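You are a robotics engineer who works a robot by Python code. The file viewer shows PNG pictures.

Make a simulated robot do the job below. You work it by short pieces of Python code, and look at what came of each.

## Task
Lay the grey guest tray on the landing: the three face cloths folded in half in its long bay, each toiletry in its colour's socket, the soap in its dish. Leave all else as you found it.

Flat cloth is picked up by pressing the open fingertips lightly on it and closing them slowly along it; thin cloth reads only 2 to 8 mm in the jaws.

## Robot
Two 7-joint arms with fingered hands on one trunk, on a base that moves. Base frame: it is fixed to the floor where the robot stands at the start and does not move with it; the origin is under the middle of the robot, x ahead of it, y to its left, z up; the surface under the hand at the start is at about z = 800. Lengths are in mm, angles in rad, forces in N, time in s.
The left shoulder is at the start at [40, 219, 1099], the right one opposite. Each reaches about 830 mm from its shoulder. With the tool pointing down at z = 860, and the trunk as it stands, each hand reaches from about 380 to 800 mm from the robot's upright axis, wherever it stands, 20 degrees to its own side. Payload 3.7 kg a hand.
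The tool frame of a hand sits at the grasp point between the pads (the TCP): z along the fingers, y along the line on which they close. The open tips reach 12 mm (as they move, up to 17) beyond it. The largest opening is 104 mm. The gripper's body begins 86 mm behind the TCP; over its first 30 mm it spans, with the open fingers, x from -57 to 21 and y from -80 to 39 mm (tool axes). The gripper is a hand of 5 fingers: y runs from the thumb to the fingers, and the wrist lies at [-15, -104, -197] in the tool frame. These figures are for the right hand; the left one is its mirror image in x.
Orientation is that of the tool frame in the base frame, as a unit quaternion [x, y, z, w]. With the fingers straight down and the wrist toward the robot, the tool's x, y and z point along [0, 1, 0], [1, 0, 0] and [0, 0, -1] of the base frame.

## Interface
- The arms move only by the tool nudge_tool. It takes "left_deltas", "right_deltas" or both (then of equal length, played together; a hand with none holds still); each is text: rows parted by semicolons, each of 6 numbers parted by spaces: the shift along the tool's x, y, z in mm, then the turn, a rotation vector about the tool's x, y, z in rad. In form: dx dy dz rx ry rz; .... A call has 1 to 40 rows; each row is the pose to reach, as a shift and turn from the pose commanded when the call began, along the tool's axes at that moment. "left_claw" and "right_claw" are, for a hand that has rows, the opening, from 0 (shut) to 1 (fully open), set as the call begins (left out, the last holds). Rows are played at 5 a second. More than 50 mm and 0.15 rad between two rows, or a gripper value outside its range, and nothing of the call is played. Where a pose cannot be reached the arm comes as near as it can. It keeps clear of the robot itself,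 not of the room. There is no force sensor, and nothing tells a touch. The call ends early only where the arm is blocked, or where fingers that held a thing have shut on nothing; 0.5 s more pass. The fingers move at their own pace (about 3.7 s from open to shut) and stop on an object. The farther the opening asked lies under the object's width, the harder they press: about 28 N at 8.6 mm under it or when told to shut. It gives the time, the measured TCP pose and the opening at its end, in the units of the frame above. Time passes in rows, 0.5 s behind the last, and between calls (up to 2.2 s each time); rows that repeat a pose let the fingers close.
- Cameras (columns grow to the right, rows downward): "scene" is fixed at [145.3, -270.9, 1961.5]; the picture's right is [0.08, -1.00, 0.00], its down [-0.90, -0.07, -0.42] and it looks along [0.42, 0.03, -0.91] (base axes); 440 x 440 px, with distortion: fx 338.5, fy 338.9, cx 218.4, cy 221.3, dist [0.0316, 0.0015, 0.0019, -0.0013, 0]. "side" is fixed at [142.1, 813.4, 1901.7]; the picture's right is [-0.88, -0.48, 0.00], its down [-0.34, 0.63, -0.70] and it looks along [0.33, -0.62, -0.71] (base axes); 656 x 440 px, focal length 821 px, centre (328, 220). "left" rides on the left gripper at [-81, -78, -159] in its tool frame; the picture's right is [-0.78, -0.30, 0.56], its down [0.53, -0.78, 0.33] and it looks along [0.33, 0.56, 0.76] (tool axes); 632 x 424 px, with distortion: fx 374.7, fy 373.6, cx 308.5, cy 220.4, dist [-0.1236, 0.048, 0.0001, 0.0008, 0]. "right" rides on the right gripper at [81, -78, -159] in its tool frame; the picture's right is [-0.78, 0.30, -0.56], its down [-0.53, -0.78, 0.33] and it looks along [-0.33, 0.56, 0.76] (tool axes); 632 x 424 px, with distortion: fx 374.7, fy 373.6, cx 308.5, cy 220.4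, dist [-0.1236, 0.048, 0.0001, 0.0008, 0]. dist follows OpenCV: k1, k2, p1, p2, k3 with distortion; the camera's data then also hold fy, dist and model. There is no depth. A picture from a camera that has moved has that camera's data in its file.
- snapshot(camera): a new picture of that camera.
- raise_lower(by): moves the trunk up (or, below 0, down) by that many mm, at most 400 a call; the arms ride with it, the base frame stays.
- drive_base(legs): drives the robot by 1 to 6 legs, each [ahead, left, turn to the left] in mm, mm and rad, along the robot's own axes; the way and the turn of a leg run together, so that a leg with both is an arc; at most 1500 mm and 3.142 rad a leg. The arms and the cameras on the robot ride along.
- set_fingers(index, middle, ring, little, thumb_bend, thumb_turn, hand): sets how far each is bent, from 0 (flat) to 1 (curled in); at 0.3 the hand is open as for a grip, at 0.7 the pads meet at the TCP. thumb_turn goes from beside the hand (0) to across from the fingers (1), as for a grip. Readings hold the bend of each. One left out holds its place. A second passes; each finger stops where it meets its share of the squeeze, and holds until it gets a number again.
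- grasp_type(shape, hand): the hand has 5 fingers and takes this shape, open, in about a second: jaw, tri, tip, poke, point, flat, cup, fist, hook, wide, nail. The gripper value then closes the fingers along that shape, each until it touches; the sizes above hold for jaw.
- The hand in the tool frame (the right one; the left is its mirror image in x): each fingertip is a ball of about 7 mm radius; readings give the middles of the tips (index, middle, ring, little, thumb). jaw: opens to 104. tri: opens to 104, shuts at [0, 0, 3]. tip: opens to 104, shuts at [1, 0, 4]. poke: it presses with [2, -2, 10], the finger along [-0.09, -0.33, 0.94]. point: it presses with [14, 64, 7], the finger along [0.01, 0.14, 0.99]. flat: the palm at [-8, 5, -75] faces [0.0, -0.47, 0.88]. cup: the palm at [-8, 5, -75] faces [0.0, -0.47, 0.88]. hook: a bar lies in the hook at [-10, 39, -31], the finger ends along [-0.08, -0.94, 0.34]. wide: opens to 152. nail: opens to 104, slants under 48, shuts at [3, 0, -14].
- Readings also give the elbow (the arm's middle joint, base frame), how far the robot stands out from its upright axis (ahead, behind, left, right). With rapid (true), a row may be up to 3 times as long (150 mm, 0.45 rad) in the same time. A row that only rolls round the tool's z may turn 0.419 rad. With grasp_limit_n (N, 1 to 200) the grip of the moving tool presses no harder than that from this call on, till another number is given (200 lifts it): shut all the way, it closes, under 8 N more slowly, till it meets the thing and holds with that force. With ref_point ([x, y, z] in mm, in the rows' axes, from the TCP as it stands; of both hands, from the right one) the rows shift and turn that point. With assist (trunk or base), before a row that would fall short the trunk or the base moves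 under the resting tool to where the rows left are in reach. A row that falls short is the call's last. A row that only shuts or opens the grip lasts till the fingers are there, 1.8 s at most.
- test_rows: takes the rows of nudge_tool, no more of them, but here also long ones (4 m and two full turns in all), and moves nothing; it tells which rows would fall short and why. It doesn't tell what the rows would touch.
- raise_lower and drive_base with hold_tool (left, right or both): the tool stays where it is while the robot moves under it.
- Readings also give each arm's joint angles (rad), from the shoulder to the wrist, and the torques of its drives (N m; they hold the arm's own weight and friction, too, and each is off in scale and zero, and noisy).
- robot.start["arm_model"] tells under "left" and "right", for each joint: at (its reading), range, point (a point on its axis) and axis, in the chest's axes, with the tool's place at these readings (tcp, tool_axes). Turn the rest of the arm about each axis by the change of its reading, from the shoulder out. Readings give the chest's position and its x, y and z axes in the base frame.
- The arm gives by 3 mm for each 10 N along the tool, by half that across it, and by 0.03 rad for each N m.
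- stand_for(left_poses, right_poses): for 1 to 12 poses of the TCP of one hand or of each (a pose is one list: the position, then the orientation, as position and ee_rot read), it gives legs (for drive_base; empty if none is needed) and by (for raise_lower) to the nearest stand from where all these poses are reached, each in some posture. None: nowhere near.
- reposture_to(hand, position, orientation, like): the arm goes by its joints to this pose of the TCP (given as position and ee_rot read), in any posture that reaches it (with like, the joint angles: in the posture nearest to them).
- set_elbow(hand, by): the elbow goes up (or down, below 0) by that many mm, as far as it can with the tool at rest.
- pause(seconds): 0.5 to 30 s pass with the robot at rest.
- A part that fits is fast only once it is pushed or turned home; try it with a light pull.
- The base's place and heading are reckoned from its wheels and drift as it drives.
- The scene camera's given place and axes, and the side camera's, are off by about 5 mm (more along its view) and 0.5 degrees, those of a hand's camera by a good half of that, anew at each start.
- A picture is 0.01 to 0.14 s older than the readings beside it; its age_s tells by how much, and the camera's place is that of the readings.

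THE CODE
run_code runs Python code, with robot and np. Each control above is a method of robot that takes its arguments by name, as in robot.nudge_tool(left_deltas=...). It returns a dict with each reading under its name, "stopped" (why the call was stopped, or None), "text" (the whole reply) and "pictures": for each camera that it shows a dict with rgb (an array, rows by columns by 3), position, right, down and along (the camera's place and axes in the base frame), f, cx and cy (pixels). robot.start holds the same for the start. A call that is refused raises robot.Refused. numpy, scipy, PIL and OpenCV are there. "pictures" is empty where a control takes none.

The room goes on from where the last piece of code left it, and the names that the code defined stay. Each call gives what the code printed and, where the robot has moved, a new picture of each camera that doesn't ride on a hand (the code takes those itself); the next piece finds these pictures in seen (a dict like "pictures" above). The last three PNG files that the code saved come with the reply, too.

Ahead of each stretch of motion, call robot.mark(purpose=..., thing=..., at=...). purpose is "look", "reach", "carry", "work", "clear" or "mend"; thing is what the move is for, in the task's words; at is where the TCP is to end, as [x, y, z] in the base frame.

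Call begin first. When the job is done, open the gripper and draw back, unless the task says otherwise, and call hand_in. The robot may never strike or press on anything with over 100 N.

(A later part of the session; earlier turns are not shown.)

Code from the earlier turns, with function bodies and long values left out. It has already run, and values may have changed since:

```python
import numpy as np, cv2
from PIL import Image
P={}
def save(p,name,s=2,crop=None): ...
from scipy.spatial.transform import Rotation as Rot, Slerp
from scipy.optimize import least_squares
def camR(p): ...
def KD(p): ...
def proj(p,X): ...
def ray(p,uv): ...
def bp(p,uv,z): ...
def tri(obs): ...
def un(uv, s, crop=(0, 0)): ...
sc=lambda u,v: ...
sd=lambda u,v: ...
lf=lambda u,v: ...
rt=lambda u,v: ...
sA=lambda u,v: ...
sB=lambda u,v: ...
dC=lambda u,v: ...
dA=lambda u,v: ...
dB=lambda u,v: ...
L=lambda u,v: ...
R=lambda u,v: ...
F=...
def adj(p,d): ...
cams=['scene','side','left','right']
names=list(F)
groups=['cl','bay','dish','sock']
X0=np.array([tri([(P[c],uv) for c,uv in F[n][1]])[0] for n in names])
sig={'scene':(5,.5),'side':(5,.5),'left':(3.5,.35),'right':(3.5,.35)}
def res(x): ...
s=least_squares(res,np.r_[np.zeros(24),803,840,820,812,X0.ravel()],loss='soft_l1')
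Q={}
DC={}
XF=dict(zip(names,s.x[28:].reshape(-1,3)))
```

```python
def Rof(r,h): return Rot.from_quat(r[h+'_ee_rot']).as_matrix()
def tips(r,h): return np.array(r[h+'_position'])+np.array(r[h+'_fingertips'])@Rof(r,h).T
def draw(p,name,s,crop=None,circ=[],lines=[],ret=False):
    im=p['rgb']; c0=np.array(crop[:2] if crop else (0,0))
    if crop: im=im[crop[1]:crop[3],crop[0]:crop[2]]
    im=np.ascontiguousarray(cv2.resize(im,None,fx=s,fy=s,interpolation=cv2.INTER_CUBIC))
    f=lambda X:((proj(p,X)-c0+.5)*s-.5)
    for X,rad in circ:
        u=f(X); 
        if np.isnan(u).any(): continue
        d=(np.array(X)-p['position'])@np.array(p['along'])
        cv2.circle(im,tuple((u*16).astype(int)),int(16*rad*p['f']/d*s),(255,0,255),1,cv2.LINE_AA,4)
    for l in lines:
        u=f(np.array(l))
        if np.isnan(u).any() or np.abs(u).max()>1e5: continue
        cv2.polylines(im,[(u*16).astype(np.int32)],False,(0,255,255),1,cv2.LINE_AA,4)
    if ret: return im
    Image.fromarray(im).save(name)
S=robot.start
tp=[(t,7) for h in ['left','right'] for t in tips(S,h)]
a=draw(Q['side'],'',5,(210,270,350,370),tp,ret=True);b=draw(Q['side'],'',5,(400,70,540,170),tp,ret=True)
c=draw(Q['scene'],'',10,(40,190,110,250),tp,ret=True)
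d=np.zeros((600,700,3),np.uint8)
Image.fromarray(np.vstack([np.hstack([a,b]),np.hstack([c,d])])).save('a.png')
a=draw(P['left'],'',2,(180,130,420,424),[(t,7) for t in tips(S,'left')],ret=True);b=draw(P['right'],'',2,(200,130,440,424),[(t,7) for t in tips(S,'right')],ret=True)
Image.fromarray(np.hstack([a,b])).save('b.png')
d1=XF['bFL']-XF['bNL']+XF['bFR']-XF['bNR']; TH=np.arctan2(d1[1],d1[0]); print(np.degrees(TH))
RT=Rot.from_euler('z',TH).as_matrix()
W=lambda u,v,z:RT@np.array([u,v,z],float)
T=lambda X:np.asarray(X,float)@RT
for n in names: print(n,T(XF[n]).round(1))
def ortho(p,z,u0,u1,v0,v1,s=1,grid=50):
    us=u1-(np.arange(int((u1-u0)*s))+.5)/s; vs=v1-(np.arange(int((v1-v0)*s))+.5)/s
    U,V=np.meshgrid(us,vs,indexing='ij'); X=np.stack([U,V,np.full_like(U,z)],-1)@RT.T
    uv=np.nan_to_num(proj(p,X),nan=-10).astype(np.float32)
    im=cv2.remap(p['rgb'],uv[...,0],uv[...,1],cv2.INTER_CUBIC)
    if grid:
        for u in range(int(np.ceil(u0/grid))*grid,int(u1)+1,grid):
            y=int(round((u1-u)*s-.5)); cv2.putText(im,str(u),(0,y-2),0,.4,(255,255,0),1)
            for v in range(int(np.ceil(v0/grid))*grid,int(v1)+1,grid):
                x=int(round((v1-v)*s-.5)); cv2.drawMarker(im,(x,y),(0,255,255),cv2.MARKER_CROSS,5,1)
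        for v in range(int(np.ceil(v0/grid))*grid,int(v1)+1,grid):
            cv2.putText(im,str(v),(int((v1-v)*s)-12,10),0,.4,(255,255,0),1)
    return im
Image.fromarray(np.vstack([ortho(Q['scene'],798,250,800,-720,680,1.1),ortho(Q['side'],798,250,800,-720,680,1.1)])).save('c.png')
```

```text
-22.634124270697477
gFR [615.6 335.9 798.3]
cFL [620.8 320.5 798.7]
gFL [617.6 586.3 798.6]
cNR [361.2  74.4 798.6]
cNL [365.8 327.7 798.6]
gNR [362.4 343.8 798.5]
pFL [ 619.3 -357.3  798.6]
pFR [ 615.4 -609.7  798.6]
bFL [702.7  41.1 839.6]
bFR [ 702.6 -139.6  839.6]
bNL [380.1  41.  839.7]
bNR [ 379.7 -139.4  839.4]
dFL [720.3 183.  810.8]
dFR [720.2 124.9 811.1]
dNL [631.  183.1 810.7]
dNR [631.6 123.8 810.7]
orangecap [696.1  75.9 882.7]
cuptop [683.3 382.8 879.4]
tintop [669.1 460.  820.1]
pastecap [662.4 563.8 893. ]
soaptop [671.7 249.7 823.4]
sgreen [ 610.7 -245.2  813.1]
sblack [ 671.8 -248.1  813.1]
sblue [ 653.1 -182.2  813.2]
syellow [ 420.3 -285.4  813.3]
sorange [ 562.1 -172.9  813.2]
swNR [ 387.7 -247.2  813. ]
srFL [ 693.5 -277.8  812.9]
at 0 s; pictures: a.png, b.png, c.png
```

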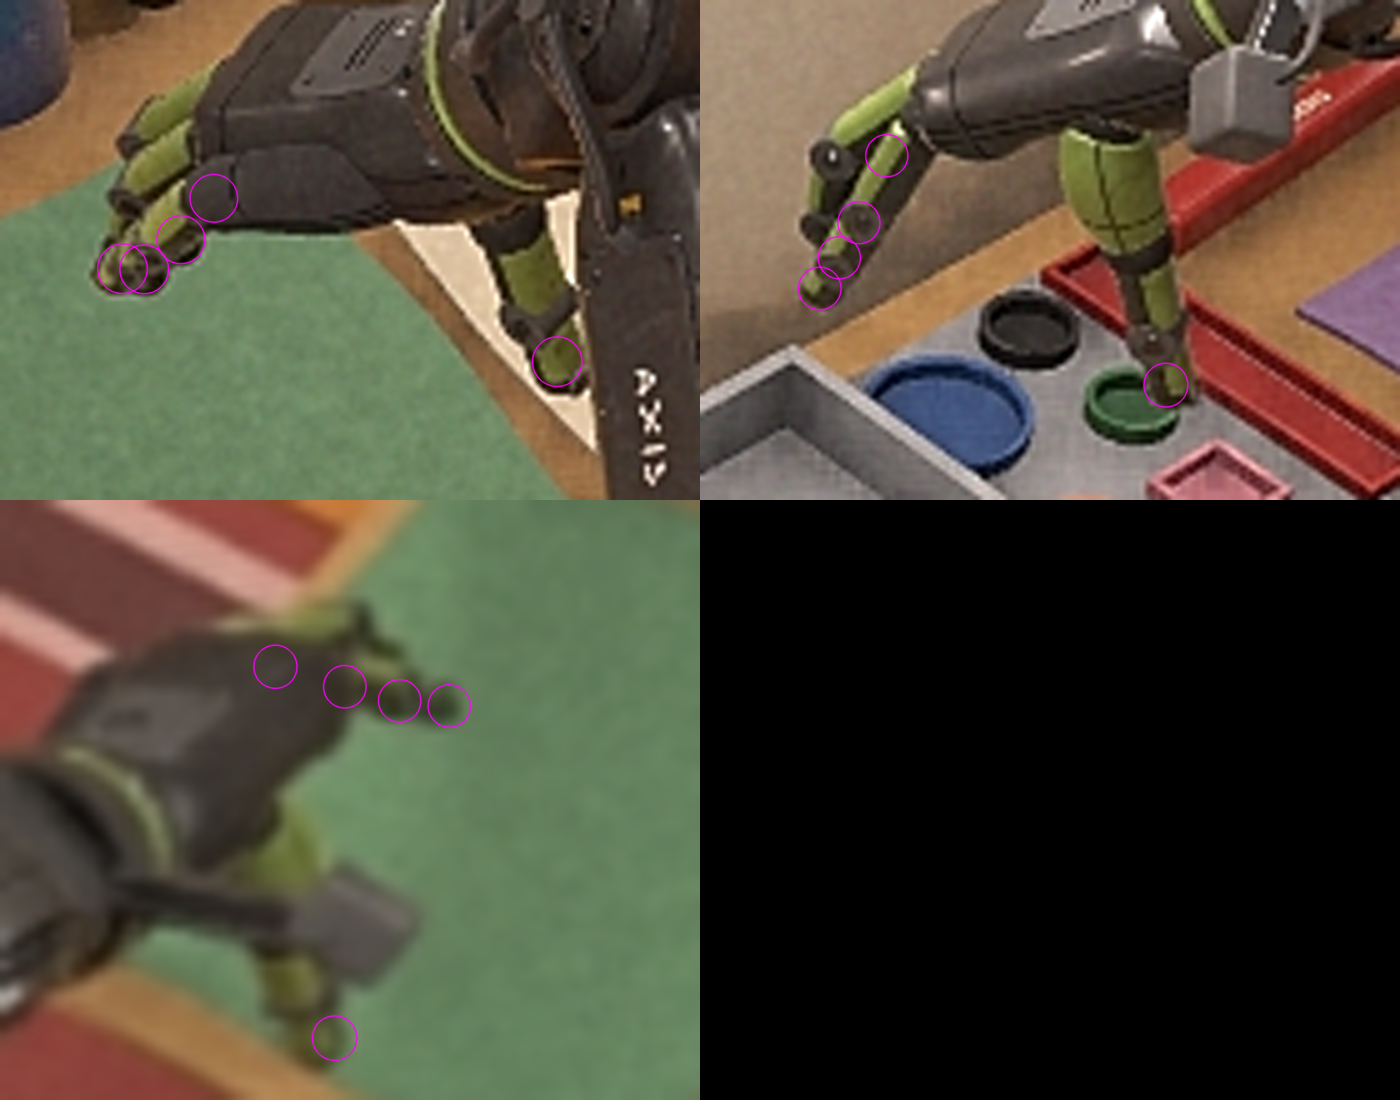

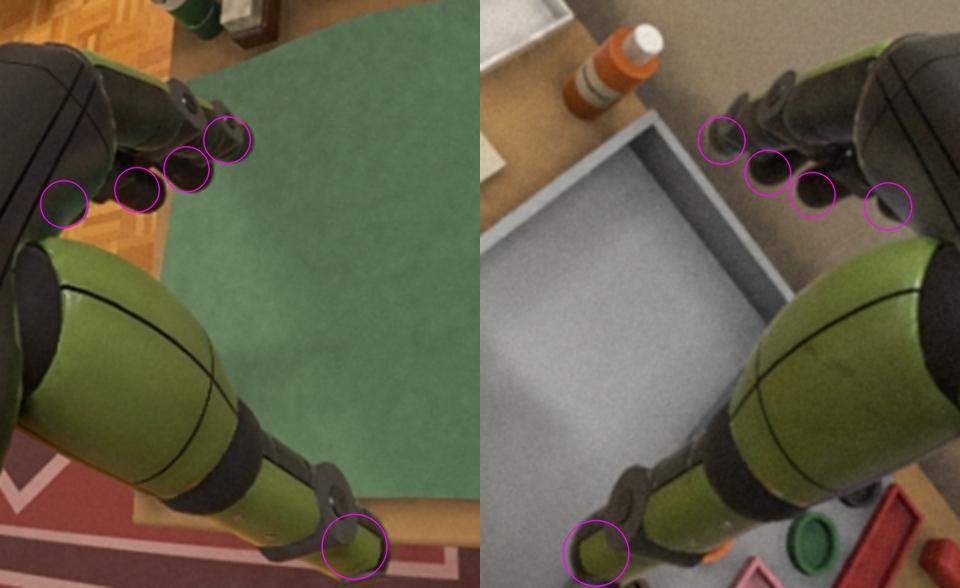

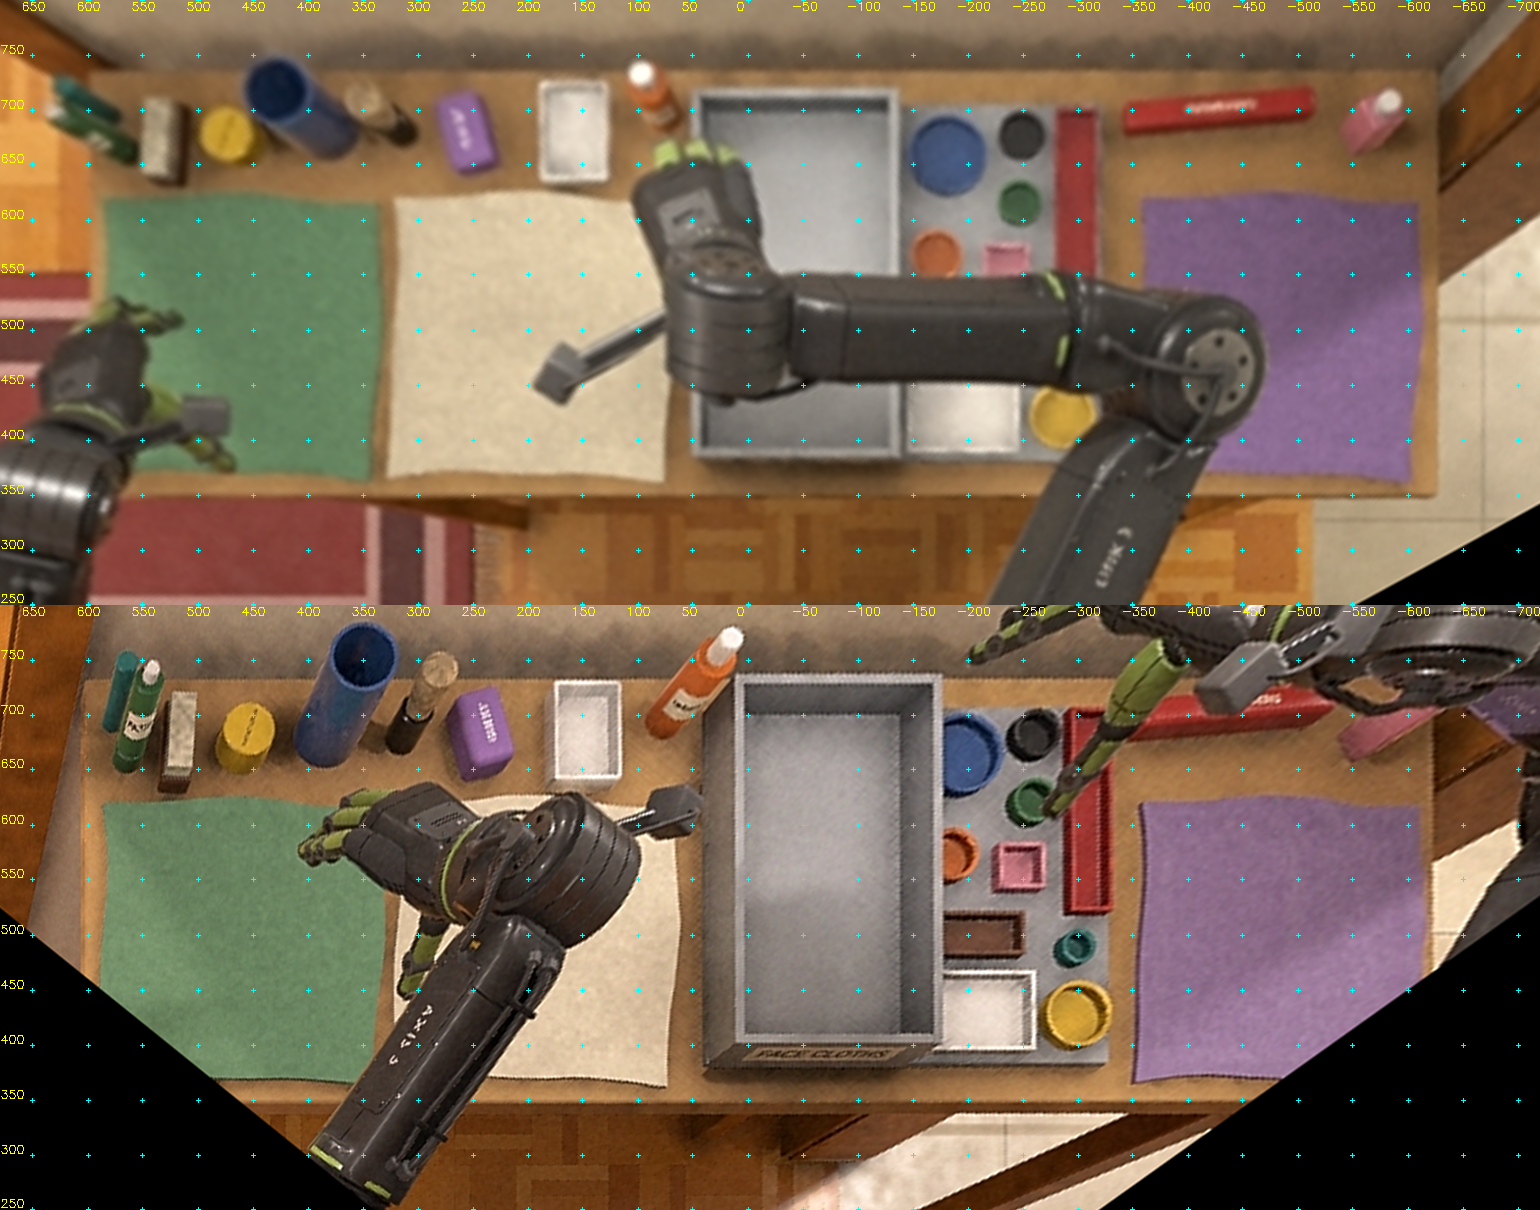

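```python
def bearing(c,uv):
    d=T(ray(Q[c],uv)); o=T(Q[c]['position']); return o[:2],d[:2]/np.linalg.norm(d[:2])
def inter(obs):
    A=np.zeros((2,2));b=np.zeros(2)
    for c,uv in obs:
        o,d=bearing(c,uv); M=np.eye(2)-np.outer(d,d);A+=M;b+=M@o
        print('  ',c,o,np.degrees(np.arctan2(d[1],d[0])))
    return np.linalg.solve(A,b)
print(inter([('side',un((0,215),2)),('side',un((150,610),2)),sA(352,0),sA(405,100),L(330,0),L(540,200)]))
save(P['scene'],'a.png',3)
save(P['side'],'b.png',4,(0,200,200,440))
save(P['side'],'c.png',4,(380,220,656,440))
```

```text
side [-184.04  806.83] -12.292427212500098
   side [-184.04  806.83] -12.701150560463411
   scene [ 237.97 -193.75] 56.929593816413814
   scene [ 237.97 -193.75] 56.85432538806601
   left [376.63 299.92] 37.991953026643436
   left [376.63 299.92] 38.79868350653732
[754.48 598.91]
at 0 s; pictures: a.png, b.png, c.png
```

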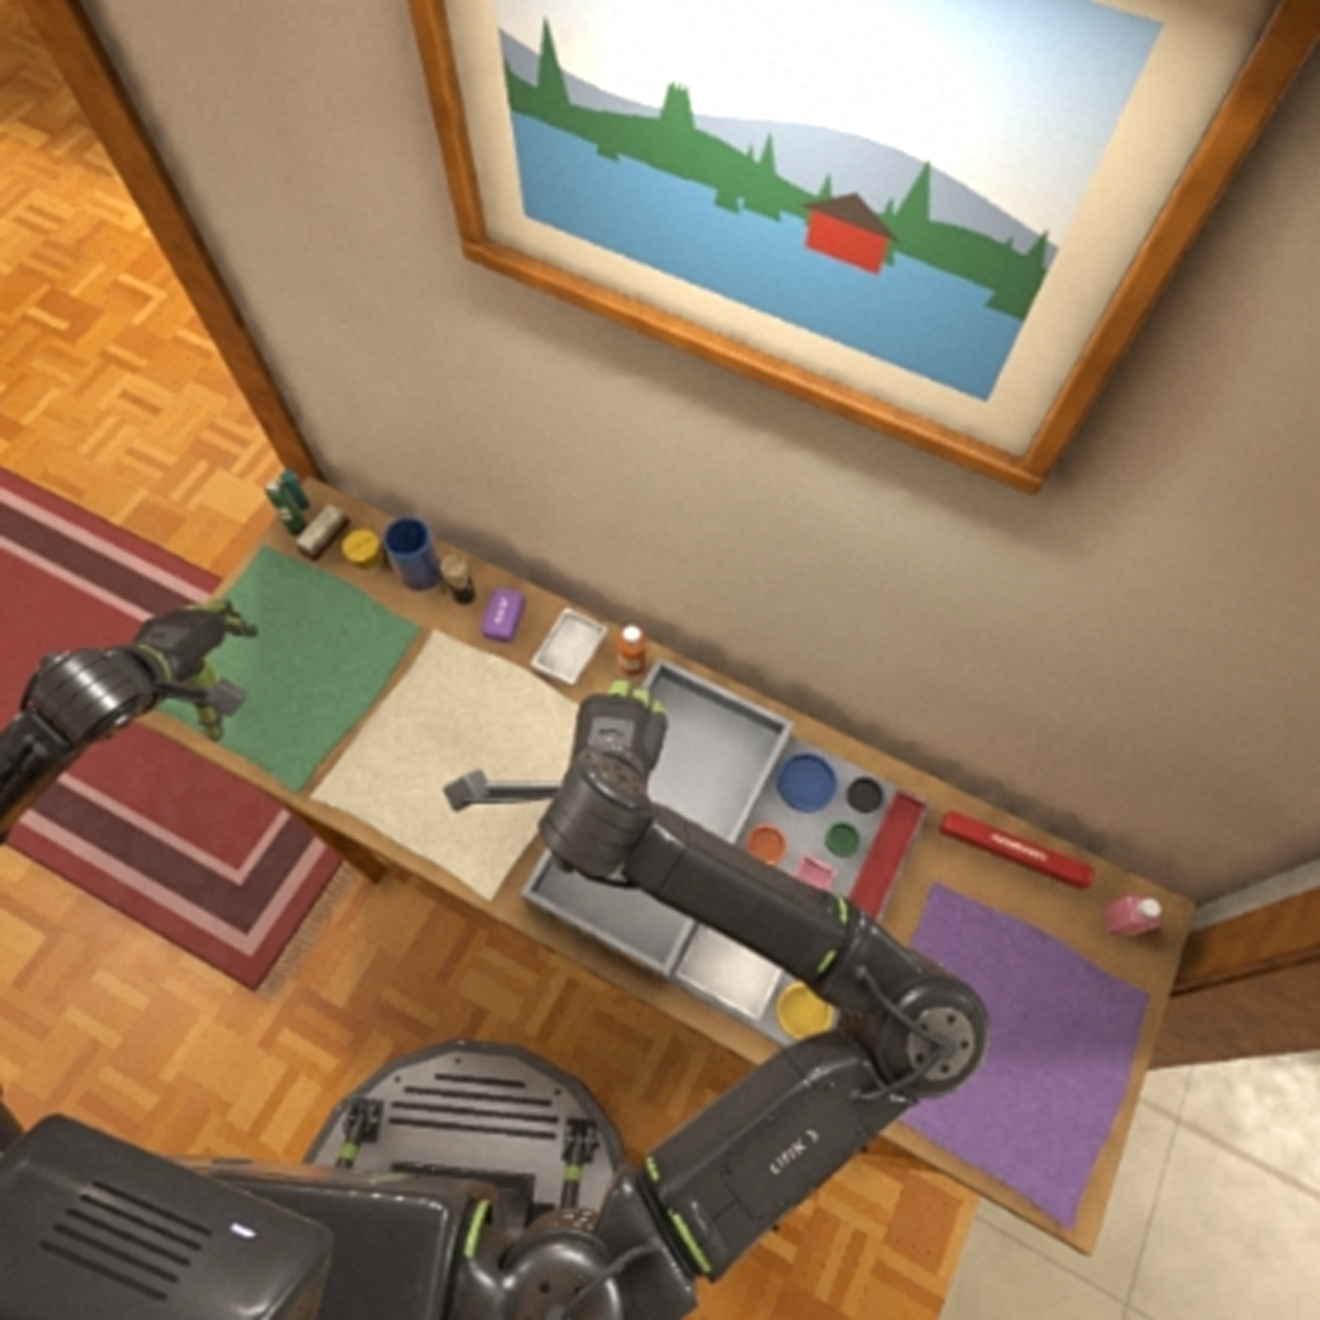

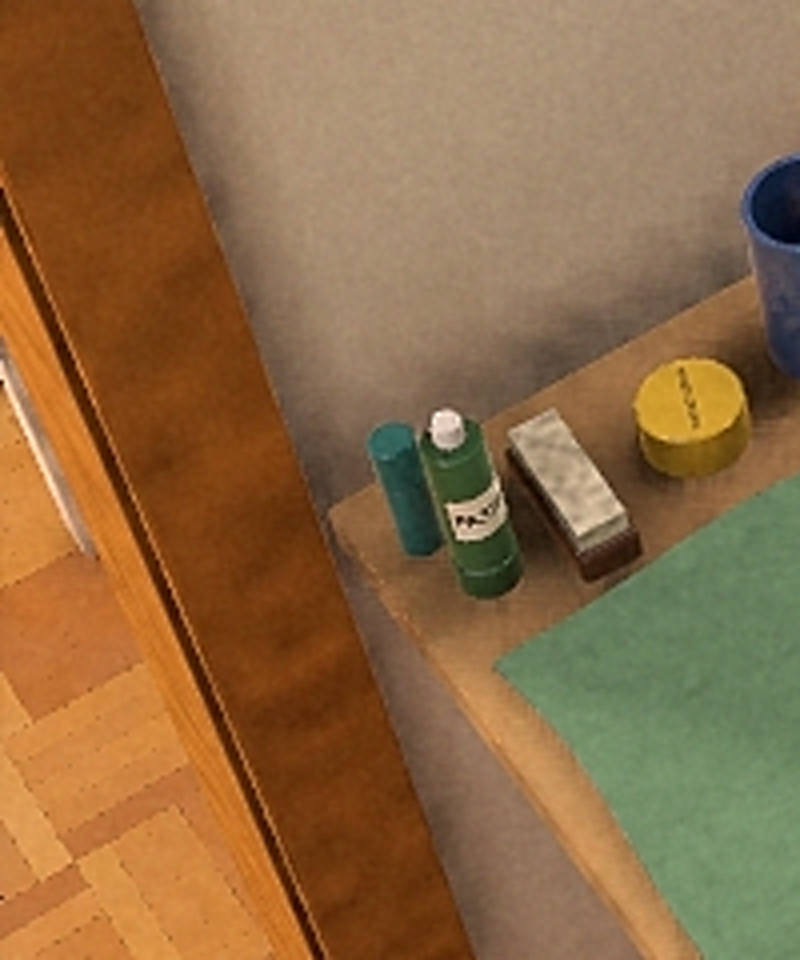

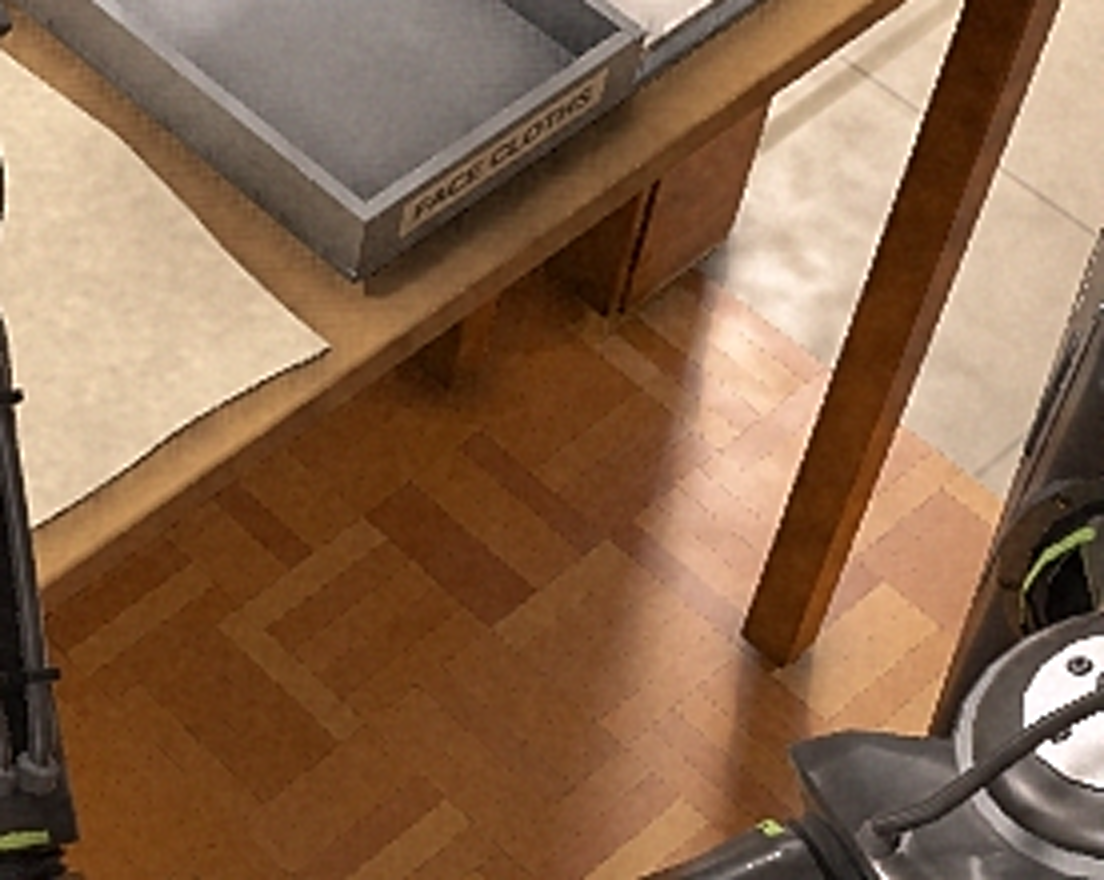

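```python
s3=lambda u,v:un((u,v),3)
print('leg L',T(bp(Q['scene'],s3(378,882),0)),T(bp(Q['scene'],s3(385,868),0)))
for uv in [(742,637),(783,668),(812,648),(450,392),(612,316),(727,240)]: print('side floor',uv,T(bp(Q['side'],un(uv,4,(380,220)),0)))
for z in [150,250,350]:
    print(z,[bp(Q['scene'],s3(*uv),z)[:2].round() for uv in [(460,1040),(360,1085),(308,1160),(580,1085),(625,1160),(520,1050)]])
print('rug',[T(bp(Q['scene'],s3(*uv),0))[:2].round() for uv in [(258,990),(343,862),(0,843),(0,465)]])
# picture frame on wall
for uv in [(467,258),(1037,492)]:
    d=T(ray(Q['scene'],s3(*uv)));o=T(Q['scene']['position']); print('picture',o+d*(750-o[0])/d[0])
print('teal top',T(tri([(Q[c],uv) for c,uv in [sA(322,98),dB(140,802)]])[0]))
print('brush top',T(tri([(Q[c],uv) for c,uv in [sA(710,305),dB(838,433)]])[0]))
for a,b,c in [((418,161),(284,790),(590,195)),((449,178),(342,759),(621,185)),((342,252),(374,924),(582,275)),((372,271),(433,888),(607,277))]:
    X,e=tri([(Q[k],uv) for k,uv in [sA(*a),dB(*b),L(*c)]]);print('nail brush top',T(X),e)
for k,uv in [dB(386,978),dB(452,942),L(606,309),L(638,300),L(644,207)]: print('nb base',T(bp(Q[k],uv,797)))
for n,(k,uv) in dict(pinkA=dC(918,186),pinkB=dC(993,239),pinkC=dC(921,287),pinkD=dC(846,236),brA=dC(1003,285),brB=dC(1076,338),teal=dC(1144,277),whA=dC(1122,346),whB=dC(1268,449),redNL=dC(1072,242),redNR=dC(1133,204),redFR=sB(866,375)).items():
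    print(n,T(bp(Q[k],uv,813.1)))
print('tray corner',T(bp(Q['side'],dC(1401,394)[1],803)))
for uv in [dC(483,177)]:
    for z in [800,803,805,807]: print('bay floor corner',z,T(bp(Q['side'],uv[1],z)))
print('bay inner top',T(bp(Q['side'],dC(491,113)[1],839.6)),T(bp(Q['side'],dC(756,754)[1],839.6)))
for z in [795,797,800]: print('bay bottom outer',T(bp(Q['side'],dC(748,853)[1],z)))
```

```text
leg L [377.72 470.43   0.  ] [406.25 474.01   0.  ]
side floor (742, 637) [ 400.45 -493.49   -0.  ]
side floor (783, 668) [ 366.82 -495.61    0.  ]
side floor (812, 648) [ 364.72 -523.65   -0.  ]
side floor (450, 392) [ 671.43 -493.62    0.  ]
side floor (612, 316) [ 644.86 -639.84    0.  ]
side floor (727, 240) [ 639.59 -764.49    0.  ]
150 [array([255.,  56.]), array([174., 205.]), array([ 61., 262.]), array([ 205., -152.]), array([ 104., -237.]), array([249., -46.])]
250 [array([249.,  37.]), array([172., 179.]), array([ 65., 232.]), array([ 202., -158.]), array([ 106., -238.]), array([243., -58.])]
350 [array([243.,  19.]), array([171., 152.]), array([ 70., 203.]), array([ 199., -165.]), array([ 109., -240.]), array([237., -71.])]
rug [array([114., 550.]), array([378., 552.]), array([ 106., 1152.]), array([ 771., 1768.])]
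picture [ 750.    252.3  1323.27]
picture [ 750.   -244.3  1328.02]
teal top [694.76 577.61 860.32]
brush top [680.32 314.53 870.95]
nail brush top [699.85 529.94 825.28] [array([-0. ,  0.1]), array([-0.3, -0.5]), array([0.2, 0.4])]
nail brush top [699.32 508.07 824.16] [array([0.2, 0.2]), array([-0.1, -0.1]), array([-0.5,  0. ])]
nail brush top [634.36 532.8  824.87] [array([ 0.2, -0.6]), array([ 0. , -1.6]), array([0.4, 3.9])]
nail brush top [630.35 512.17 826.04] [array([-0.4, -0.5]), array([0.4, 0.3]), array([ 1.4, -0. ])]
nb base [630.79 535.49 797.  ]
nb base [629.82 511.04 797.  ]
nb base [631.3  534.77 797.  ]
nb base [629.92 510.91 797.  ]
nb base [700.66 507.26 797.  ]
pinkA [ 574.09 -256.58  813.1 ]
pinkB [ 533.3  -255.87  813.1 ]
pinkC [ 531.91 -212.44  813.1 ]
pinkD [ 571.35 -211.66  813.1 ]
brA [ 512.42 -238.4   813.1 ]
brB [ 473.95 -237.35  813.1 ]
teal [ 480.62 -285.19  813.1 ]
whA [ 459.71 -247.74  813.1 ]
whB [ 387.33 -246.72  813.1 ]
redNL [ 512.32 -278.96  813.1 ]
redNR [ 512.22 -315.56  813.1 ]
redFR [ 697.06 -316.58  813.1 ]
tray corner [ 379.92 -320.43  803.  ]
bay floor corner 800 [ 699.12 -134.96  800.  ]
bay floor corner 803 [ 696.72 -132.4   803.  ]
bay floor corner 805 [ 695.11 -130.69  805.  ]
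bay floor corner 807 [ 693.51 -128.98  807.  ]
bay inner top [ 694.09 -130.58  839.6 ] [387.35  33.55 839.6 ]
bay bottom outer [380.84  36.47 795.  ]
bay bottom outer [379.82  37.87 797.  ]
bay bottom outer [378.29  39.95 800.  ]
at 0 s; pictures: none, as the robot has not moved
```

```python
AM=robot.start['arm_model']
def rodr(a,t):
    K=np.array([[0,-a[2],a[1]],[a[2],0,-a[0]],[-a[1],a[0],0]]);return np.eye(3)+np.sin(t)*K+(1-np.cos(t))*K@K
ARM={}
for h in AM:
    m=AM[h]; ax=np.array(m['axis']);ax/=np.linalg.norm(ax,axis=1)[:,None]
    M=np.array(m['tool_axes']).T; u_,s_,vt_=np.linalg.svd(M)
    ARM[h]=dict(at=np.array(m['at']),rng=np.array(m['range']),pt=np.array(m['point']),ax=ax,tcp=np.array(m['tcp']),R=u_@vt_)
def fk(h,q):
    m=ARM[h];Rm=np.eye(3);t=np.zeros(3);pts=[];axs=[]
    for i in range(7):
        pts.append(Rm@m['pt'][i]+t);axs.append(Rm@m['ax'][i])
        Ri=rodr(m['ax'][i],q[i]-m['at'][i]); t=t+Rm@(m['pt'][i]-Ri@m['pt'][i]); Rm=Rm@Ri
    return Rm@m['tcp']+t,Rm@m['R'],np.array(pts),np.array(axs)
def ik(h,p,Rm,q0,it=60):
    m=ARM[h];q=np.array(q0,float);lo=m['rng'][:,0]+.06;hi=m['rng'][:,1]-.06
    for k in range(it):
        pp,RR,pts,axs=fk(h,q)
        e=np.r_[(p-pp)/300,Rot.from_matrix(Rm@RR.T).as_rotvec()]
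        J=np.vstack([np.cross(axs,pp-pts).T/300,axs.T])
        g=-((q-(lo+hi)/2)/((hi-lo)/2))**5*0.05
        act=np.ones(7)
        for _ in range(2):
            Ja=J*act; Ji=Ja.T@np.linalg.inv(Ja@Ja.T+2e-3*np.eye(6))
            dq=Ji@e+act*((np.eye(7)-Ji@Ja)@g)*(k<it-15)
            bad=((q>=hi)&(dq>0))|((q<=lo)&(dq<0))
            if not bad.any():break
            act[bad]=0
        n=np.abs(dq).max(); dq*=min(1,.3/max(n,1e-9)); q=np.clip(q+dq,lo,hi)
    pp,RR,pts,axs=fk(h,q)
    return q,np.linalg.norm(p-pp),np.linalg.norm(Rot.from_matrix(Rm@RR.T).as_rotvec()),pts
def Rz(a): return Rot.from_euler('z',a).as_matrix()
def ori(yaw,pitch=0,roll=0):
    # table axes. yaw deg: direction of tool y from +u (left positive); pitch: tool z toward +y ; roll: tool z toward +x
    R0=np.array([[0,1,0],[1,0,0],[0,0,-1.]])
    return Rz(np.radians(yaw))@R0@Rot.from_euler('x',-np.radians(pitch)).as_matrix()@Rot.from_euler('y',np.radians(roll)).as_matrix()
def chk(h,base,p,Rm,q0=None,zc=1098.4):
    B=Rz(np.radians(base[2])); pc=B.T@(np.array(p,float)-[base[0],base[1],zc])-[3,0,0]
    q,e,er,pts=ik(h,pc,B.T@Rm,ARM[h]['at'] if q0 is None else q0)
    return q,e,er,(pts+[3,0,0])@B.T+[base[0],base[1],zc]
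def show(h,base,p,Rm,q0=None,zc=1098.4,tag=''):
    q,e,er,pts=chk(h,base,p,Rm,q0,zc); print(tag,h,p,'err %.0f %.2f'%(e,er),'q',q.round(2),'elbow',pts[3].round(),'wrist',pts[5].round()); return q
for base,vs in [((40,75,0),[198,-90]),((60,330,0),[465]),((60,200,0),[465,-90]),((60,-280,0),[-481,-90])]:
    print('base',base)
    for v in vs:
        du=50 if v==-90 else 0
        for h,yaw in [('left',-90),('right',90)]:
            for u in [408,573]: show(h,base,(u+du,v,815),ori(yaw))
```

```text
base (40, 75, 0)
 left (408, 198, 815) err 0 0.00 q [ 0.8   0.88 -0.92  2.04  1.53 -1.25 -0.63] elbow [244. 528. 958.] wrist [ 423.  302. 1012.]
 left (573, 198, 815) err 0 0.00 q [ 1.07  0.54 -0.97  1.27  1.61 -1.38 -1.02] elbow [333. 442. 974.] wrist [ 588.  302. 1012.]
 right (408, 198, 815) err 28 0.12 q [ 2.01 -0.01 -2.36  1.79 -1.43  0.12 -2.94] elbow [ 374. -127. 1221.] wrist [ 420.   77. 1015.]
 right (573, 198, 815) err 135 0.56 q [ 2.06  0.07 -2.51  1.45 -1.5   0.05 -2.94] elbow [ 368. -154. 1235.] wrist [ 538.   12. 1063.]
 left (458, -90, 815) err 0 0.00 q [ 1.11  0.03 -1.25  1.42  1.26 -1.16 -0.33] elbow [368. 284. 964.] wrist [ 473.   14. 1012.]
 left (623, -90, 815) err 13 0.03 q [ 1.41 -0.34 -1.57  0.25  2.07 -1.09 -1.16] elbow [ 369.  169. 1053.] wrist [ 621.   23. 1013.]
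 right (458, -90, 815) err 59 0.26 q [ 1.98  0.74 -2.51  2.15 -2.07  0.25 -2.94] elbow [ 310. -349. 1182.] wrist [ 387. -139.  992.]
 right (623, -90, 815) err 86 0.52 q [ 1.92  0.57 -2.51  1.75 -1.74  0.06 -2.94] elbow [ 343. -306. 1177.] wrist [ 485. -143.  979.]
base (60, 330, 0)
 left (408, 465, 815) err 0 0.00 q [ 0.75  0.95 -0.89  2.12  1.54 -1.23 -0.63] elbow [245. 797. 963.] wrist [ 423.  569. 1012.]
 left (573, 465, 815) err 0 0.00 q [ 1.03  0.61 -0.95  1.39  1.62 -1.38 -0.98] elbow [338. 717. 970.] wrist [ 588.  569. 1012.]
 right (408, 465, 815) err 3 0.02 q [ 1.83  0.05 -2.13  1.8  -1.57  0.35 -2.94] elbow [ 411.  113. 1170.] wrist [ 416.  360. 1011.]
 right (573, 465, 815) err 37 0.37 q [ 1.91  0.02 -2.35  1.48 -1.55  0.14 -2.94] elbow [ 404.  120. 1193.] wrist [ 520.  325. 1018.]
base (60, 200, 0)
 left (408, 465, 815) err 0 0.00 q [ 0.52  1.26 -0.65  1.99  1.84 -1.24 -1.07] elbow [ 170.  717. 1013.] wrist [ 423.  569. 1012.]
 left (573, 465, 815) err 0 0.00 q [ 1.    0.8  -0.87  1.26  1.73 -1.5  -1.26] elbow [303. 636. 985.] wrist [ 588.  569. 1012.]
 right (408, 465, 815) err 23 0.11 q [ 1.82 -0.31 -2.14  1.4  -1.37  0.36 -2.94] elbow [ 391.   94. 1161.] wrist [ 421.  345. 1011.]
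 right (573, 465, 815) err 121 0.53 q [ 1.82 -0.17 -2.23  1.11 -1.47  0.3  -2.94] elbow [ 404.   50. 1164.] wrist [ 551.  273. 1043.]
 left (458, -90, 815) err 0 0.00 q [ 1.33 -0.34 -1.56  0.99  1.52 -0.9  -0.31] elbow [ 385.  294. 1031.] wrist [ 473.   15. 1012.]
 left (623, -90, 815) err 60 0.14 q [ 1.42 -0.34 -1.68  0.54  1.99 -0.81 -0.82] elbow [ 389.  294. 1054.] wrist [ 587.   82. 1010.]
 right (458, -90, 815) err 108 0.40 q [ 1.91  1.02 -2.51  2.23 -2.3   0.4  -2.94] elbow [ 271. -284. 1143.] wrist [374. -69. 971.]
 right (623, -90, 815) err 98 0.54 q [ 1.89  0.86 -2.51  1.84 -2.27  0.12 -2.94] elbow [ 311. -251. 1153.] wrist [471. -95. 963.]
base (60, -280, 0)
 left (408, -481, 815) err 0 0.00 q [ 1.09 -0.03 -1.34  1.57  1.13 -1.15 -0.08] elbow [383. -91. 957.] wrist [ 423. -377. 1012.]
 left (573, -481, 815) err 0 0.00 q [ 1.25 -0.26 -1.18  0.7   1.45 -1.13 -0.78] elbow [ 389. -161. 1010.] wrist [ 588. -377. 1012.]
 right (408, -481, 815) err 67 0.23 q [ 1.98  0.91 -2.51  2.35 -2.15  0.4  -2.94] elbow [ 295. -741. 1166.] wrist [ 354. -509.  997.]
 right (573, -481, 815) err 77 0.40 q [ 1.92  0.72 -2.51  1.93 -2.14  0.14 -2.94] elbow [ 337. -700. 1168.] wrist [ 460. -519.  972.]
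 left (458, -90, 815) err 0 0.00 q [ 0.77  0.97 -0.83  1.89  1.67 -1.3  -0.87] elbow [244. 193. 972.] wrist [ 473.   14. 1012.]
 left (623, -90, 815) err 0 0.00 q [ 1.11  0.55 -0.93  1.04  1.65 -1.47 -1.24] elbow [356.  92. 988.] wrist [ 638.   14. 1012.]
 right (458, -90, 815) err 41 0.20 q [ 1.82 -0.04 -2.13  1.54 -1.53  0.36 -2.94] elbow [ 410. -469. 1167.] wrist [ 467. -221. 1021.]
 right (623, -90, 815) err 56 0.49 q [ 1.68  0.03 -2.01  1.28 -1.84  0.4  -2.94] elbow [ 418. -492. 1125.] wrist [ 542. -247. 1022.]
at 0 s; pictures: none, as the robot has not moved
```

```python
qL=ARM['left']['at'].copy()
print(fk('right',qL)[:2])
for base,vs in [((40,75,0),[198,-90]),((60,330,0),[465]),((60,200,0),[465,-90]),((60,-280,0),[-481,-90])]:
    print('base',base)
    for v in vs:
        du=50 if v==-90 else 0
        for h,yaw in [('right',90)]:
            for u in [408,573]: show(h,base,(u+du,v,815),ori(yaw),qL)
import inspect
print([m for m in dir(robot) if not m.startswith('_')])
```

```text
(array([ 537.01, -212.19, -136.82]), array([[ 0.  ,  1.  , -0.01],
       [ 1.  , -0.  ,  0.  ],
       [ 0.  , -0.01, -1.  ]]))
base (40, 75, 0)
 right (408, 198, 815) err 0 0.00 q [ 1.04  0.19 -1.25  1.73  1.19 -1.2  -0.18] elbow [ 356. -184.  945.] wrist [ 423.   94. 1012.]
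 right (573, 198, 815) err 0 0.00 q [ 1.2  -0.05 -1.13  0.9   1.45 -1.2  -0.8 ] elbow [ 379. -112.  994.] wrist [ 588.   94. 1012.]
 right (458, -90, 815) err 0 0.00 q [ 0.84  0.88 -0.88  1.83  1.63 -1.31 -0.84] elbow [ 249. -379.  966.] wrist [ 473. -194. 1012.]
 right (623, -90, 815) err 0 0.00 q [ 1.16  0.45 -0.94  0.91  1.62 -1.47 -1.26] elbow [ 354. -267.  994.] wrist [ 638. -194. 1012.]
base (60, 330, 0)
 right (408, 465, 815) err 0 0.00 q [ 1.03  0.16 -1.28  1.77  1.14 -1.2  -0.11] elbow [376.  79. 943.] wrist [ 423.  361. 1012.]
 right (573, 465, 815) err 0 0.00 q [ 1.18 -0.03 -1.16  1.    1.42 -1.18 -0.71] elbow [397. 139. 987.] wrist [ 588.  361. 1012.]
base (60, 200, 0)
 right (408, 465, 815) err 0 0.00 q [ 1.14 -0.23 -1.38  1.33  1.15 -1.09 -0.1 ] elbow [379.  73. 975.] wrist [ 423.  361. 1012.]
 right (573, 465, 815) err 24 0.06 q [ 1.43 -0.34 -1.71  0.61  1.99 -0.86 -0.76] elbow [ 390.  106. 1056.] wrist [ 571.  332. 1010.]
 right (458, -90, 815) err 0 0.00 q [ 0.66  1.15 -0.69  1.76  1.84 -1.37 -1.17] elbow [ 201. -303.  997.] wrist [ 473. -194. 1012.]
 right (623, -90, 815) err 0 0.00 q [ 1.14  0.65 -0.89  0.86  1.69 -1.58 -1.47] elbow [ 345. -198. 1002.] wrist [ 638. -194. 1012.]
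base (60, -280, 0)
 right (408, -481, 815) err 0 0.00 q [ 0.64  1.12 -0.76  2.08  1.69 -1.23 -0.84] elbow [ 203. -778.  986.] wrist [ 423. -585. 1012.]
 right (573, -481, 815) err 0 0.00 q [ 1.01  0.72 -0.9   1.34  1.68 -1.43 -1.12] elbow [ 318. -696.  977.] wrist [ 588. -585. 1012.]
 right (458, -90, 815) err 0 0.00 q [ 1.11 -0.03 -1.29  1.42  1.22 -1.14 -0.26] elbow [ 388. -471.  965.] wrist [ 473. -194. 1012.]
 right (623, -90, 815) err 11 0.02 q [ 1.41 -0.34 -1.57  0.35  2.02 -1.04 -1.06] elbow [ 389. -374. 1051.] wrist [ 625. -203. 1013.]
['Refused', 'start']
at 0 s; pictures: none, as the robot has not moved
```

```python
from scipy.ndimage import uniform_filter1d
last=robot.start
CMD={h:(np.array(last[h+'_position'],float),Rof(last,h)) for h in ['left','right']}
# correction: reckoned = COR(true table coords)
COR={'left':np.zeros(4),'right':np.zeros(4)}  # du,dv,dz,dtheta about (550,0)
PIV=np.array([550,0,0.])
def toW(h,p,Rm=None):
    c=COR[h];A=Rz(c[3]); pw=RT@(A@(np.array(p,float)-PIV)+PIV+c[:3])
    return pw if Rm is None else (pw,RT@A@Rm)
def toT(h,pw,Rw=None):
    c=COR[h];A=Rz(c[3]); p=(T(pw)-PIV-c[:3])@A+PIV
    return p if Rw is None else (p,A.T@RT.T@Rw)
def ypr(Rm):
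    R0=np.array([[0,1,0],[1,0,0],[0,0,-1.]]); e=Rot.from_matrix(R0.T@Rm).as_euler('ZXY',degrees=True); return np.array([-e[0],-e[1],e[2]])
def state(r=None,hs=('left','right')):
    r=r or last
    for h in hs:
        p,Rm=toT(h,r[h+'_position'],Rof(r,h)); pc,Rc=toT(h,*CMD[h])
        print(h,'at',p.round(1),'ypr',ypr(Rm).round(1),'meas-cmd',(p-pc).round(1),(ypr(Rm)-ypr(Rc)).round(1),'gap',r[h+'_finger_gap'],'q',np.round(r[h+'_joint angles'],2),'elbow',T(r[h+'_elbow']).round())
    b=r['robot x, y, heading']; print('base',T([b[0],b[1],0])[:2].round(1),round(np.degrees(b[2]-TH),2),'chest z',r['chest position'][2],'t',r['clock'],'stopped',r['stopped'])
def plan(wp,smooth=.45,w=.62,hold=0):
    # wp: {hand:[(p,R or None,speed mm/s),...]} in table coords
    hs=list(wp); n=max(len(v) for v in wp.values()); K={}
    for h in hs:
        k=[(CMD[h][0],CMD[h][1],0)]
        for p,Rm,sp in wp[h]:
            pw=toW(h,p); Rw=k[-1][1] if Rm is None else toW(h,p,Rm)[1]; k.append((pw,Rw,sp))
        while len(k)<n+1:k.append((k[-1][0],k[-1][1],1))
        K[h]=k
    ts=[0]
    for i in range(n):
        ts.append(ts[-1]+max(.02,*[max(np.linalg.norm(K[h][i+1][0]-K[h][i][0])/K[h][i+1][2],Rot.from_matrix(K[h][i][1].T@K[h][i+1][1]).magnitude()/w) for h in hs]))
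    N=max(1,int(np.ceil((ts[-1]+smooth)/.2-1e-6))); ts=np.array(ts)*(N*.2-smooth)/ts[-1]
    dt=.01;t=np.arange(0,N*.2+dt/2,dt); tt=np.clip(t-smooth/2,0,ts[-1]); m=max(1,int(smooth/dt))|1
    out={}
    for h in hs:
        pp=np.stack([np.interp(tt,ts,[k[0][j] for k in K[h]]) for j in range(3)],1)
        qq=Slerp(ts,Rot.from_matrix([k[1] for k in K[h]]))(tt).as_quat()
        for i in range(1,len(qq)):
            if qq[i]@qq[i-1]<0:qq[i]*=-1
        pp=uniform_filter1d(pp,m,axis=0,mode='nearest');qq=uniform_filter1d(qq,m,axis=0,mode='nearest')
        o=[(pp[20*i],Rot.from_quat(qq[20*i]).as_matrix()) for i in range(1,N+1)]; o[-1]=K[h][-1][:2]
        out[h]=o+[o[-1]]*hold
    return out
def rowtxt(h,poses):
    p0,R0=CMD[h]
    return '; '.join(' '.join(['%.2f'%x for x in R0.T@(p-p0)]+['%.4f'%x for x in Rot.from_matrix(R0.T@Rm).as_rotvec()]) for p,Rm in poses)
def test(pl):
    r=robot.test_rows(**{h+'_deltas':rowtxt(h,pl[h][:40]) for h in pl}); print(len(next(iter(pl.values()))),'rows:',r['text'][:600]); return r
def play(pl,claw={},verbose=True,**kw):
    global last
    n=len(next(iter(pl.values())))
    for a in range(0,n,40):
        args={h+'_deltas':rowtxt(h,pl[h][a:a+40]) for h in pl}
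        if a==0: args.update({h+'_claw':float(c) for h,c in claw.items()})
        r=robot.nudge_tool(**args,**kw); last=r
        for h in pl: CMD[h]=pl[h][a:a+40][-1]
        if r['stopped']:
            print('STOPPED',r['text'][:900]); break
    if verbose: state(r,list(pl))
    return r
def sync(hs=('left','right')):
    for h in hs: CMD[h]=(np.array(last[h+'_position'],float),Rof(last,h))
def mark(purpose,thing,at,h='left'): robot.mark(purpose=purpose,thing=thing,at=[round(float(x)) for x in toW(h,at)])
def drive(u,v,hd):
    global last
    b=last['robot x, y, heading']; tw=W(u,v,0); dth=np.radians(hd)+TH-b[2]
    d=Rz(-b[2])@(tw-[b[0],b[1],0])
    # arc: body velocity constant
    if abs(dth)>1e-4:
        A=np.array([[np.sin(dth),np.cos(dth)-1],[1-np.cos(dth),np.sin(dth)]])/dth; d=np.linalg.solve(A,d[:2])
    print('leg',d[:2],dth)
    r=robot.drive_base(legs=[[float(d[0]),float(d[1]),float(dth)]]); last=r; sync(); state(r); return r
state()
base=(60,330,0)
for tgt,yaw in [((540,250,980),60),((540,200,1000),45),((573,400,960),90)]:
    q1=show('right',base,tgt,ori(yaw),qL); q0=ARM['right']['at']
    for s_ in np.linspace(0,1,7):
        p,Rm,pts,_=fk('right',q0+(q1-q0)*s_); print('   ',(p+[63,330,1098]).round(),(pts[5]+[63,330,1098]).round(),'cam',(p+Rm@[81,-78,-159]+[63,330,1098]).round())
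```

```text
left at [417.6 403.8 959. ] ypr [22.8 -0.6 -0.2] meas-cmd [0. 0. 0.] [0. 0. 0.] gap 103.7 q [ 1.14  0.72 -0.78  1.84  0.86 -1.69  0.77] elbow [  89.  490. 1009.]
right at [ 490.3   -5.8 1054.1] ypr [23.   0.1  0.2] meas-cmd [0. 0. 0.] [0. 0. 0.] gap 103.7 q [ 1.69  0.92 -1.15  2.1  -1.85  1.71 -2.05] elbow [ 404. -329. 1132.]
base [ 1.  -1.1] 22.81 chest z 1098.4 t 0.0 stopped None
 right (540, 250, 980) err 0 0.00 q [ 1.3   0.64 -0.94  1.81  1.43 -1.43  0.02] elbow [ 359.  -64. 1039.] wrist [ 501.  152. 1177.]
    [ 509.  136. 1056.] [ 404.  120. 1253.] cam [ 430.  216. 1215.]
    [ 440.  294. 1099.] [ 421.  126. 1245.] cam [ 439.  225. 1281.]
    [ 419.  354. 1243.] [ 438.  131. 1235.] cam [ 502.  187. 1300.]
    [ 518.  316. 1340.] [ 455.  137. 1223.] cam [ 558.  161. 1230.]
    [ 648.  261. 1277.] [ 471.  142. 1210.] cam [ 541.  177. 1137.]
    [ 665.  247. 1105.] [ 486.  147. 1194.] cam [ 474.  208. 1108.]
    [540. 250. 980.] [ 501.  152. 1177.] cam [ 431.  223. 1139.]
 right (540, 200, 1000) err 0 0.00 q [ 1.32  0.76 -0.91  1.9   1.38 -1.47  0.24] elbow [ 336.  -97. 1052.] wrist [ 477.  116. 1197.]
    [ 509.  136. 1056.] [ 404.  120. 1253.] cam [ 430.  216. 1215.]
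    [ 442.  290. 1102.] [ 416.  120. 1246.] cam [ 438.  218. 1283.]
    [ 419.  344. 1248.] [ 429.  120. 1239.] cam [ 497.  173. 1301.]
    [ 511.  297. 1348.] [ 441.  120. 1230.] cam [ 545.  143. 1233.]
    [ 634.  229. 1292.] [ 453.  119. 1220.] cam [ 522.  158. 1149.]
    [ 655.  202. 1127.] [ 465.  117. 1209.] cam [ 461.  188. 1130.]
    [ 540.  200. 1000.] [ 477.  116. 1197.] cam [ 428.  202. 1159.]
 right (573, 400, 960) err 0 0.00 q [ 1.39  0.14 -1.05  1.21  1.57 -1.42 -0.57] elbow [ 414.   83. 1054.] wrist [ 588.  296. 1157.]
    [ 509.  136. 1056.] [ 404.  120. 1253.] cam [ 430.  216. 1215.]
    [ 454.  312. 1106.] [ 444.  142. 1251.] cam [ 453.  241. 1287.]
    [ 455.  388. 1260.] [ 481.  166. 1243.] cam [ 537.  221. 1317.]
    [ 584.  368. 1353.] [ 515.  195. 1230.] cam [ 620.  209. 1247.]
    [ 730.  341. 1263.] [ 545.  226. 1210.] cam [ 621.  240. 1137.]
    [ 729.  365. 1069.] [ 570.  259. 1186.] cam [ 550.  291. 1086.]
    [573. 400. 960.] [ 588.  296. 1157.] cam [ 492.  322. 1119.]
at 0 s; pictures: none, as the robot has not moved
```

```python
q1=show('right',(0,0,0),(450,-140,990),ori(55),qL)
show('right',(70,300,0),(573,465,815),ori(90),q1)
show('left',(70,300,0),(408,465,815),ori(-90),qL)
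robot.mark(purpose='reach',thing='green face cloth',at=[450,-140,990])
last=robot.reposture_to(hand='right',position=[450,-140,990],orientation=list(Rot.from_matrix(ori(55)).as_quat()),like=[float(x) for x in q1]); sync(['right']); state()
```

```text
right (450, -140, 990) err 0 0.00 q [ 1.25  0.84 -0.85  1.96  1.5  -1.45  0.08] elbow [ 258. -444. 1042.] wrist [ 402. -234. 1187.]
 right (573, 465, 815) err 0 0.00 q [ 1.21 -0.1  -1.22  0.96  1.45 -1.14 -0.67] elbow [407. 130. 996.] wrist [ 588.  361. 1012.]
 left (408, 465, 815) err 0 0.00 q [ 0.68  1.05 -0.83  2.14  1.6  -1.22 -0.71] elbow [229. 787. 975.] wrist [ 423.  569. 1012.]
left at [417.7 403.7 958.9] ypr [22.8 -0.7 -0.2] meas-cmd [ 0.2 -0.1 -0.1] [-0.  -0.2  0. ] gap 103.7 q [ 1.14  0.72 -0.78  1.84  0.86 -1.69  0.77] elbow [  89.  490. 1009.]
right at [469.1  44.1 989.5] ypr [77.6 -0.   0. ] meas-cmd [0. 0. 0.] [0. 0. 0.] gap 103.7 q [ 1.25  0.83 -0.84  1.97  1.49 -1.45  0.08] elbow [ 408. -311. 1041.]
base [ 1.  -1.1] 22.81 chest z 1097.6 t 5.9 stopped None
at 6 s; pictures: scene, side
```

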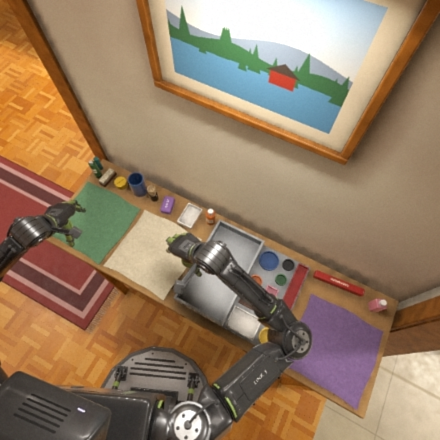

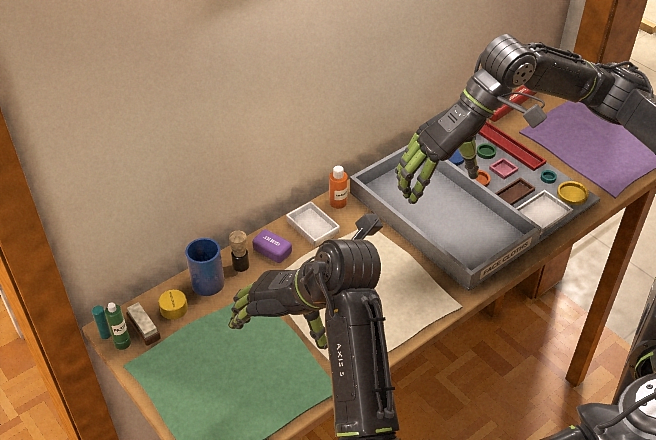

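```python
PICS=[]
def snap(c,tag=''):
    r=robot.snapshot(camera=c); p=r['pictures'][c]; p['tag']=tag;p['cam']=c; p['r']=dict(last,pictures=None); p['cor']=COR[c].copy() if c in COR else None; PICS.append(p); return p
def fx(c,p=None): return adj(p or snap(c),DC[c])
pr0=snap('right','stand0'); save(pr0,'a.png',2)
side1=fx('side');scene1=fx('scene')
mark('reach','green face cloth',(611,512,959))
drive(70,300,0)
pl1=snap('left','stand1');pr1=snap('right','stand1')
save(pl1,'b.png',2);save(pr1,'c.png',2)
```

```text
leg [128.01 283.38] -0.3980399918292313
left at [613.  507.9 958.4] ypr [ 0.4 -0.7 -0.2] meas-cmd [0. 0. 0.] [0. 0. 0.] gap 103.7 q [ 1.14  0.72 -0.78  1.84  0.86 -1.69  0.77] elbow [ 343.  713. 1009.]
right at [522.8 156.1 989.5] ypr [54.9 -0.1  0.1] meas-cmd [0. 0. 0.] [0. 0. 0.] gap 103.7 q [ 1.25  0.83 -0.84  1.97  1.49 -1.45  0.08] elbow [ 329. -148. 1041.]
base [ 72.8 293.9] 0.06 chest z 1097.7 t 8.4 stopped None
at 8 s; pictures: scene, side, a.png, b.png, c.png
```

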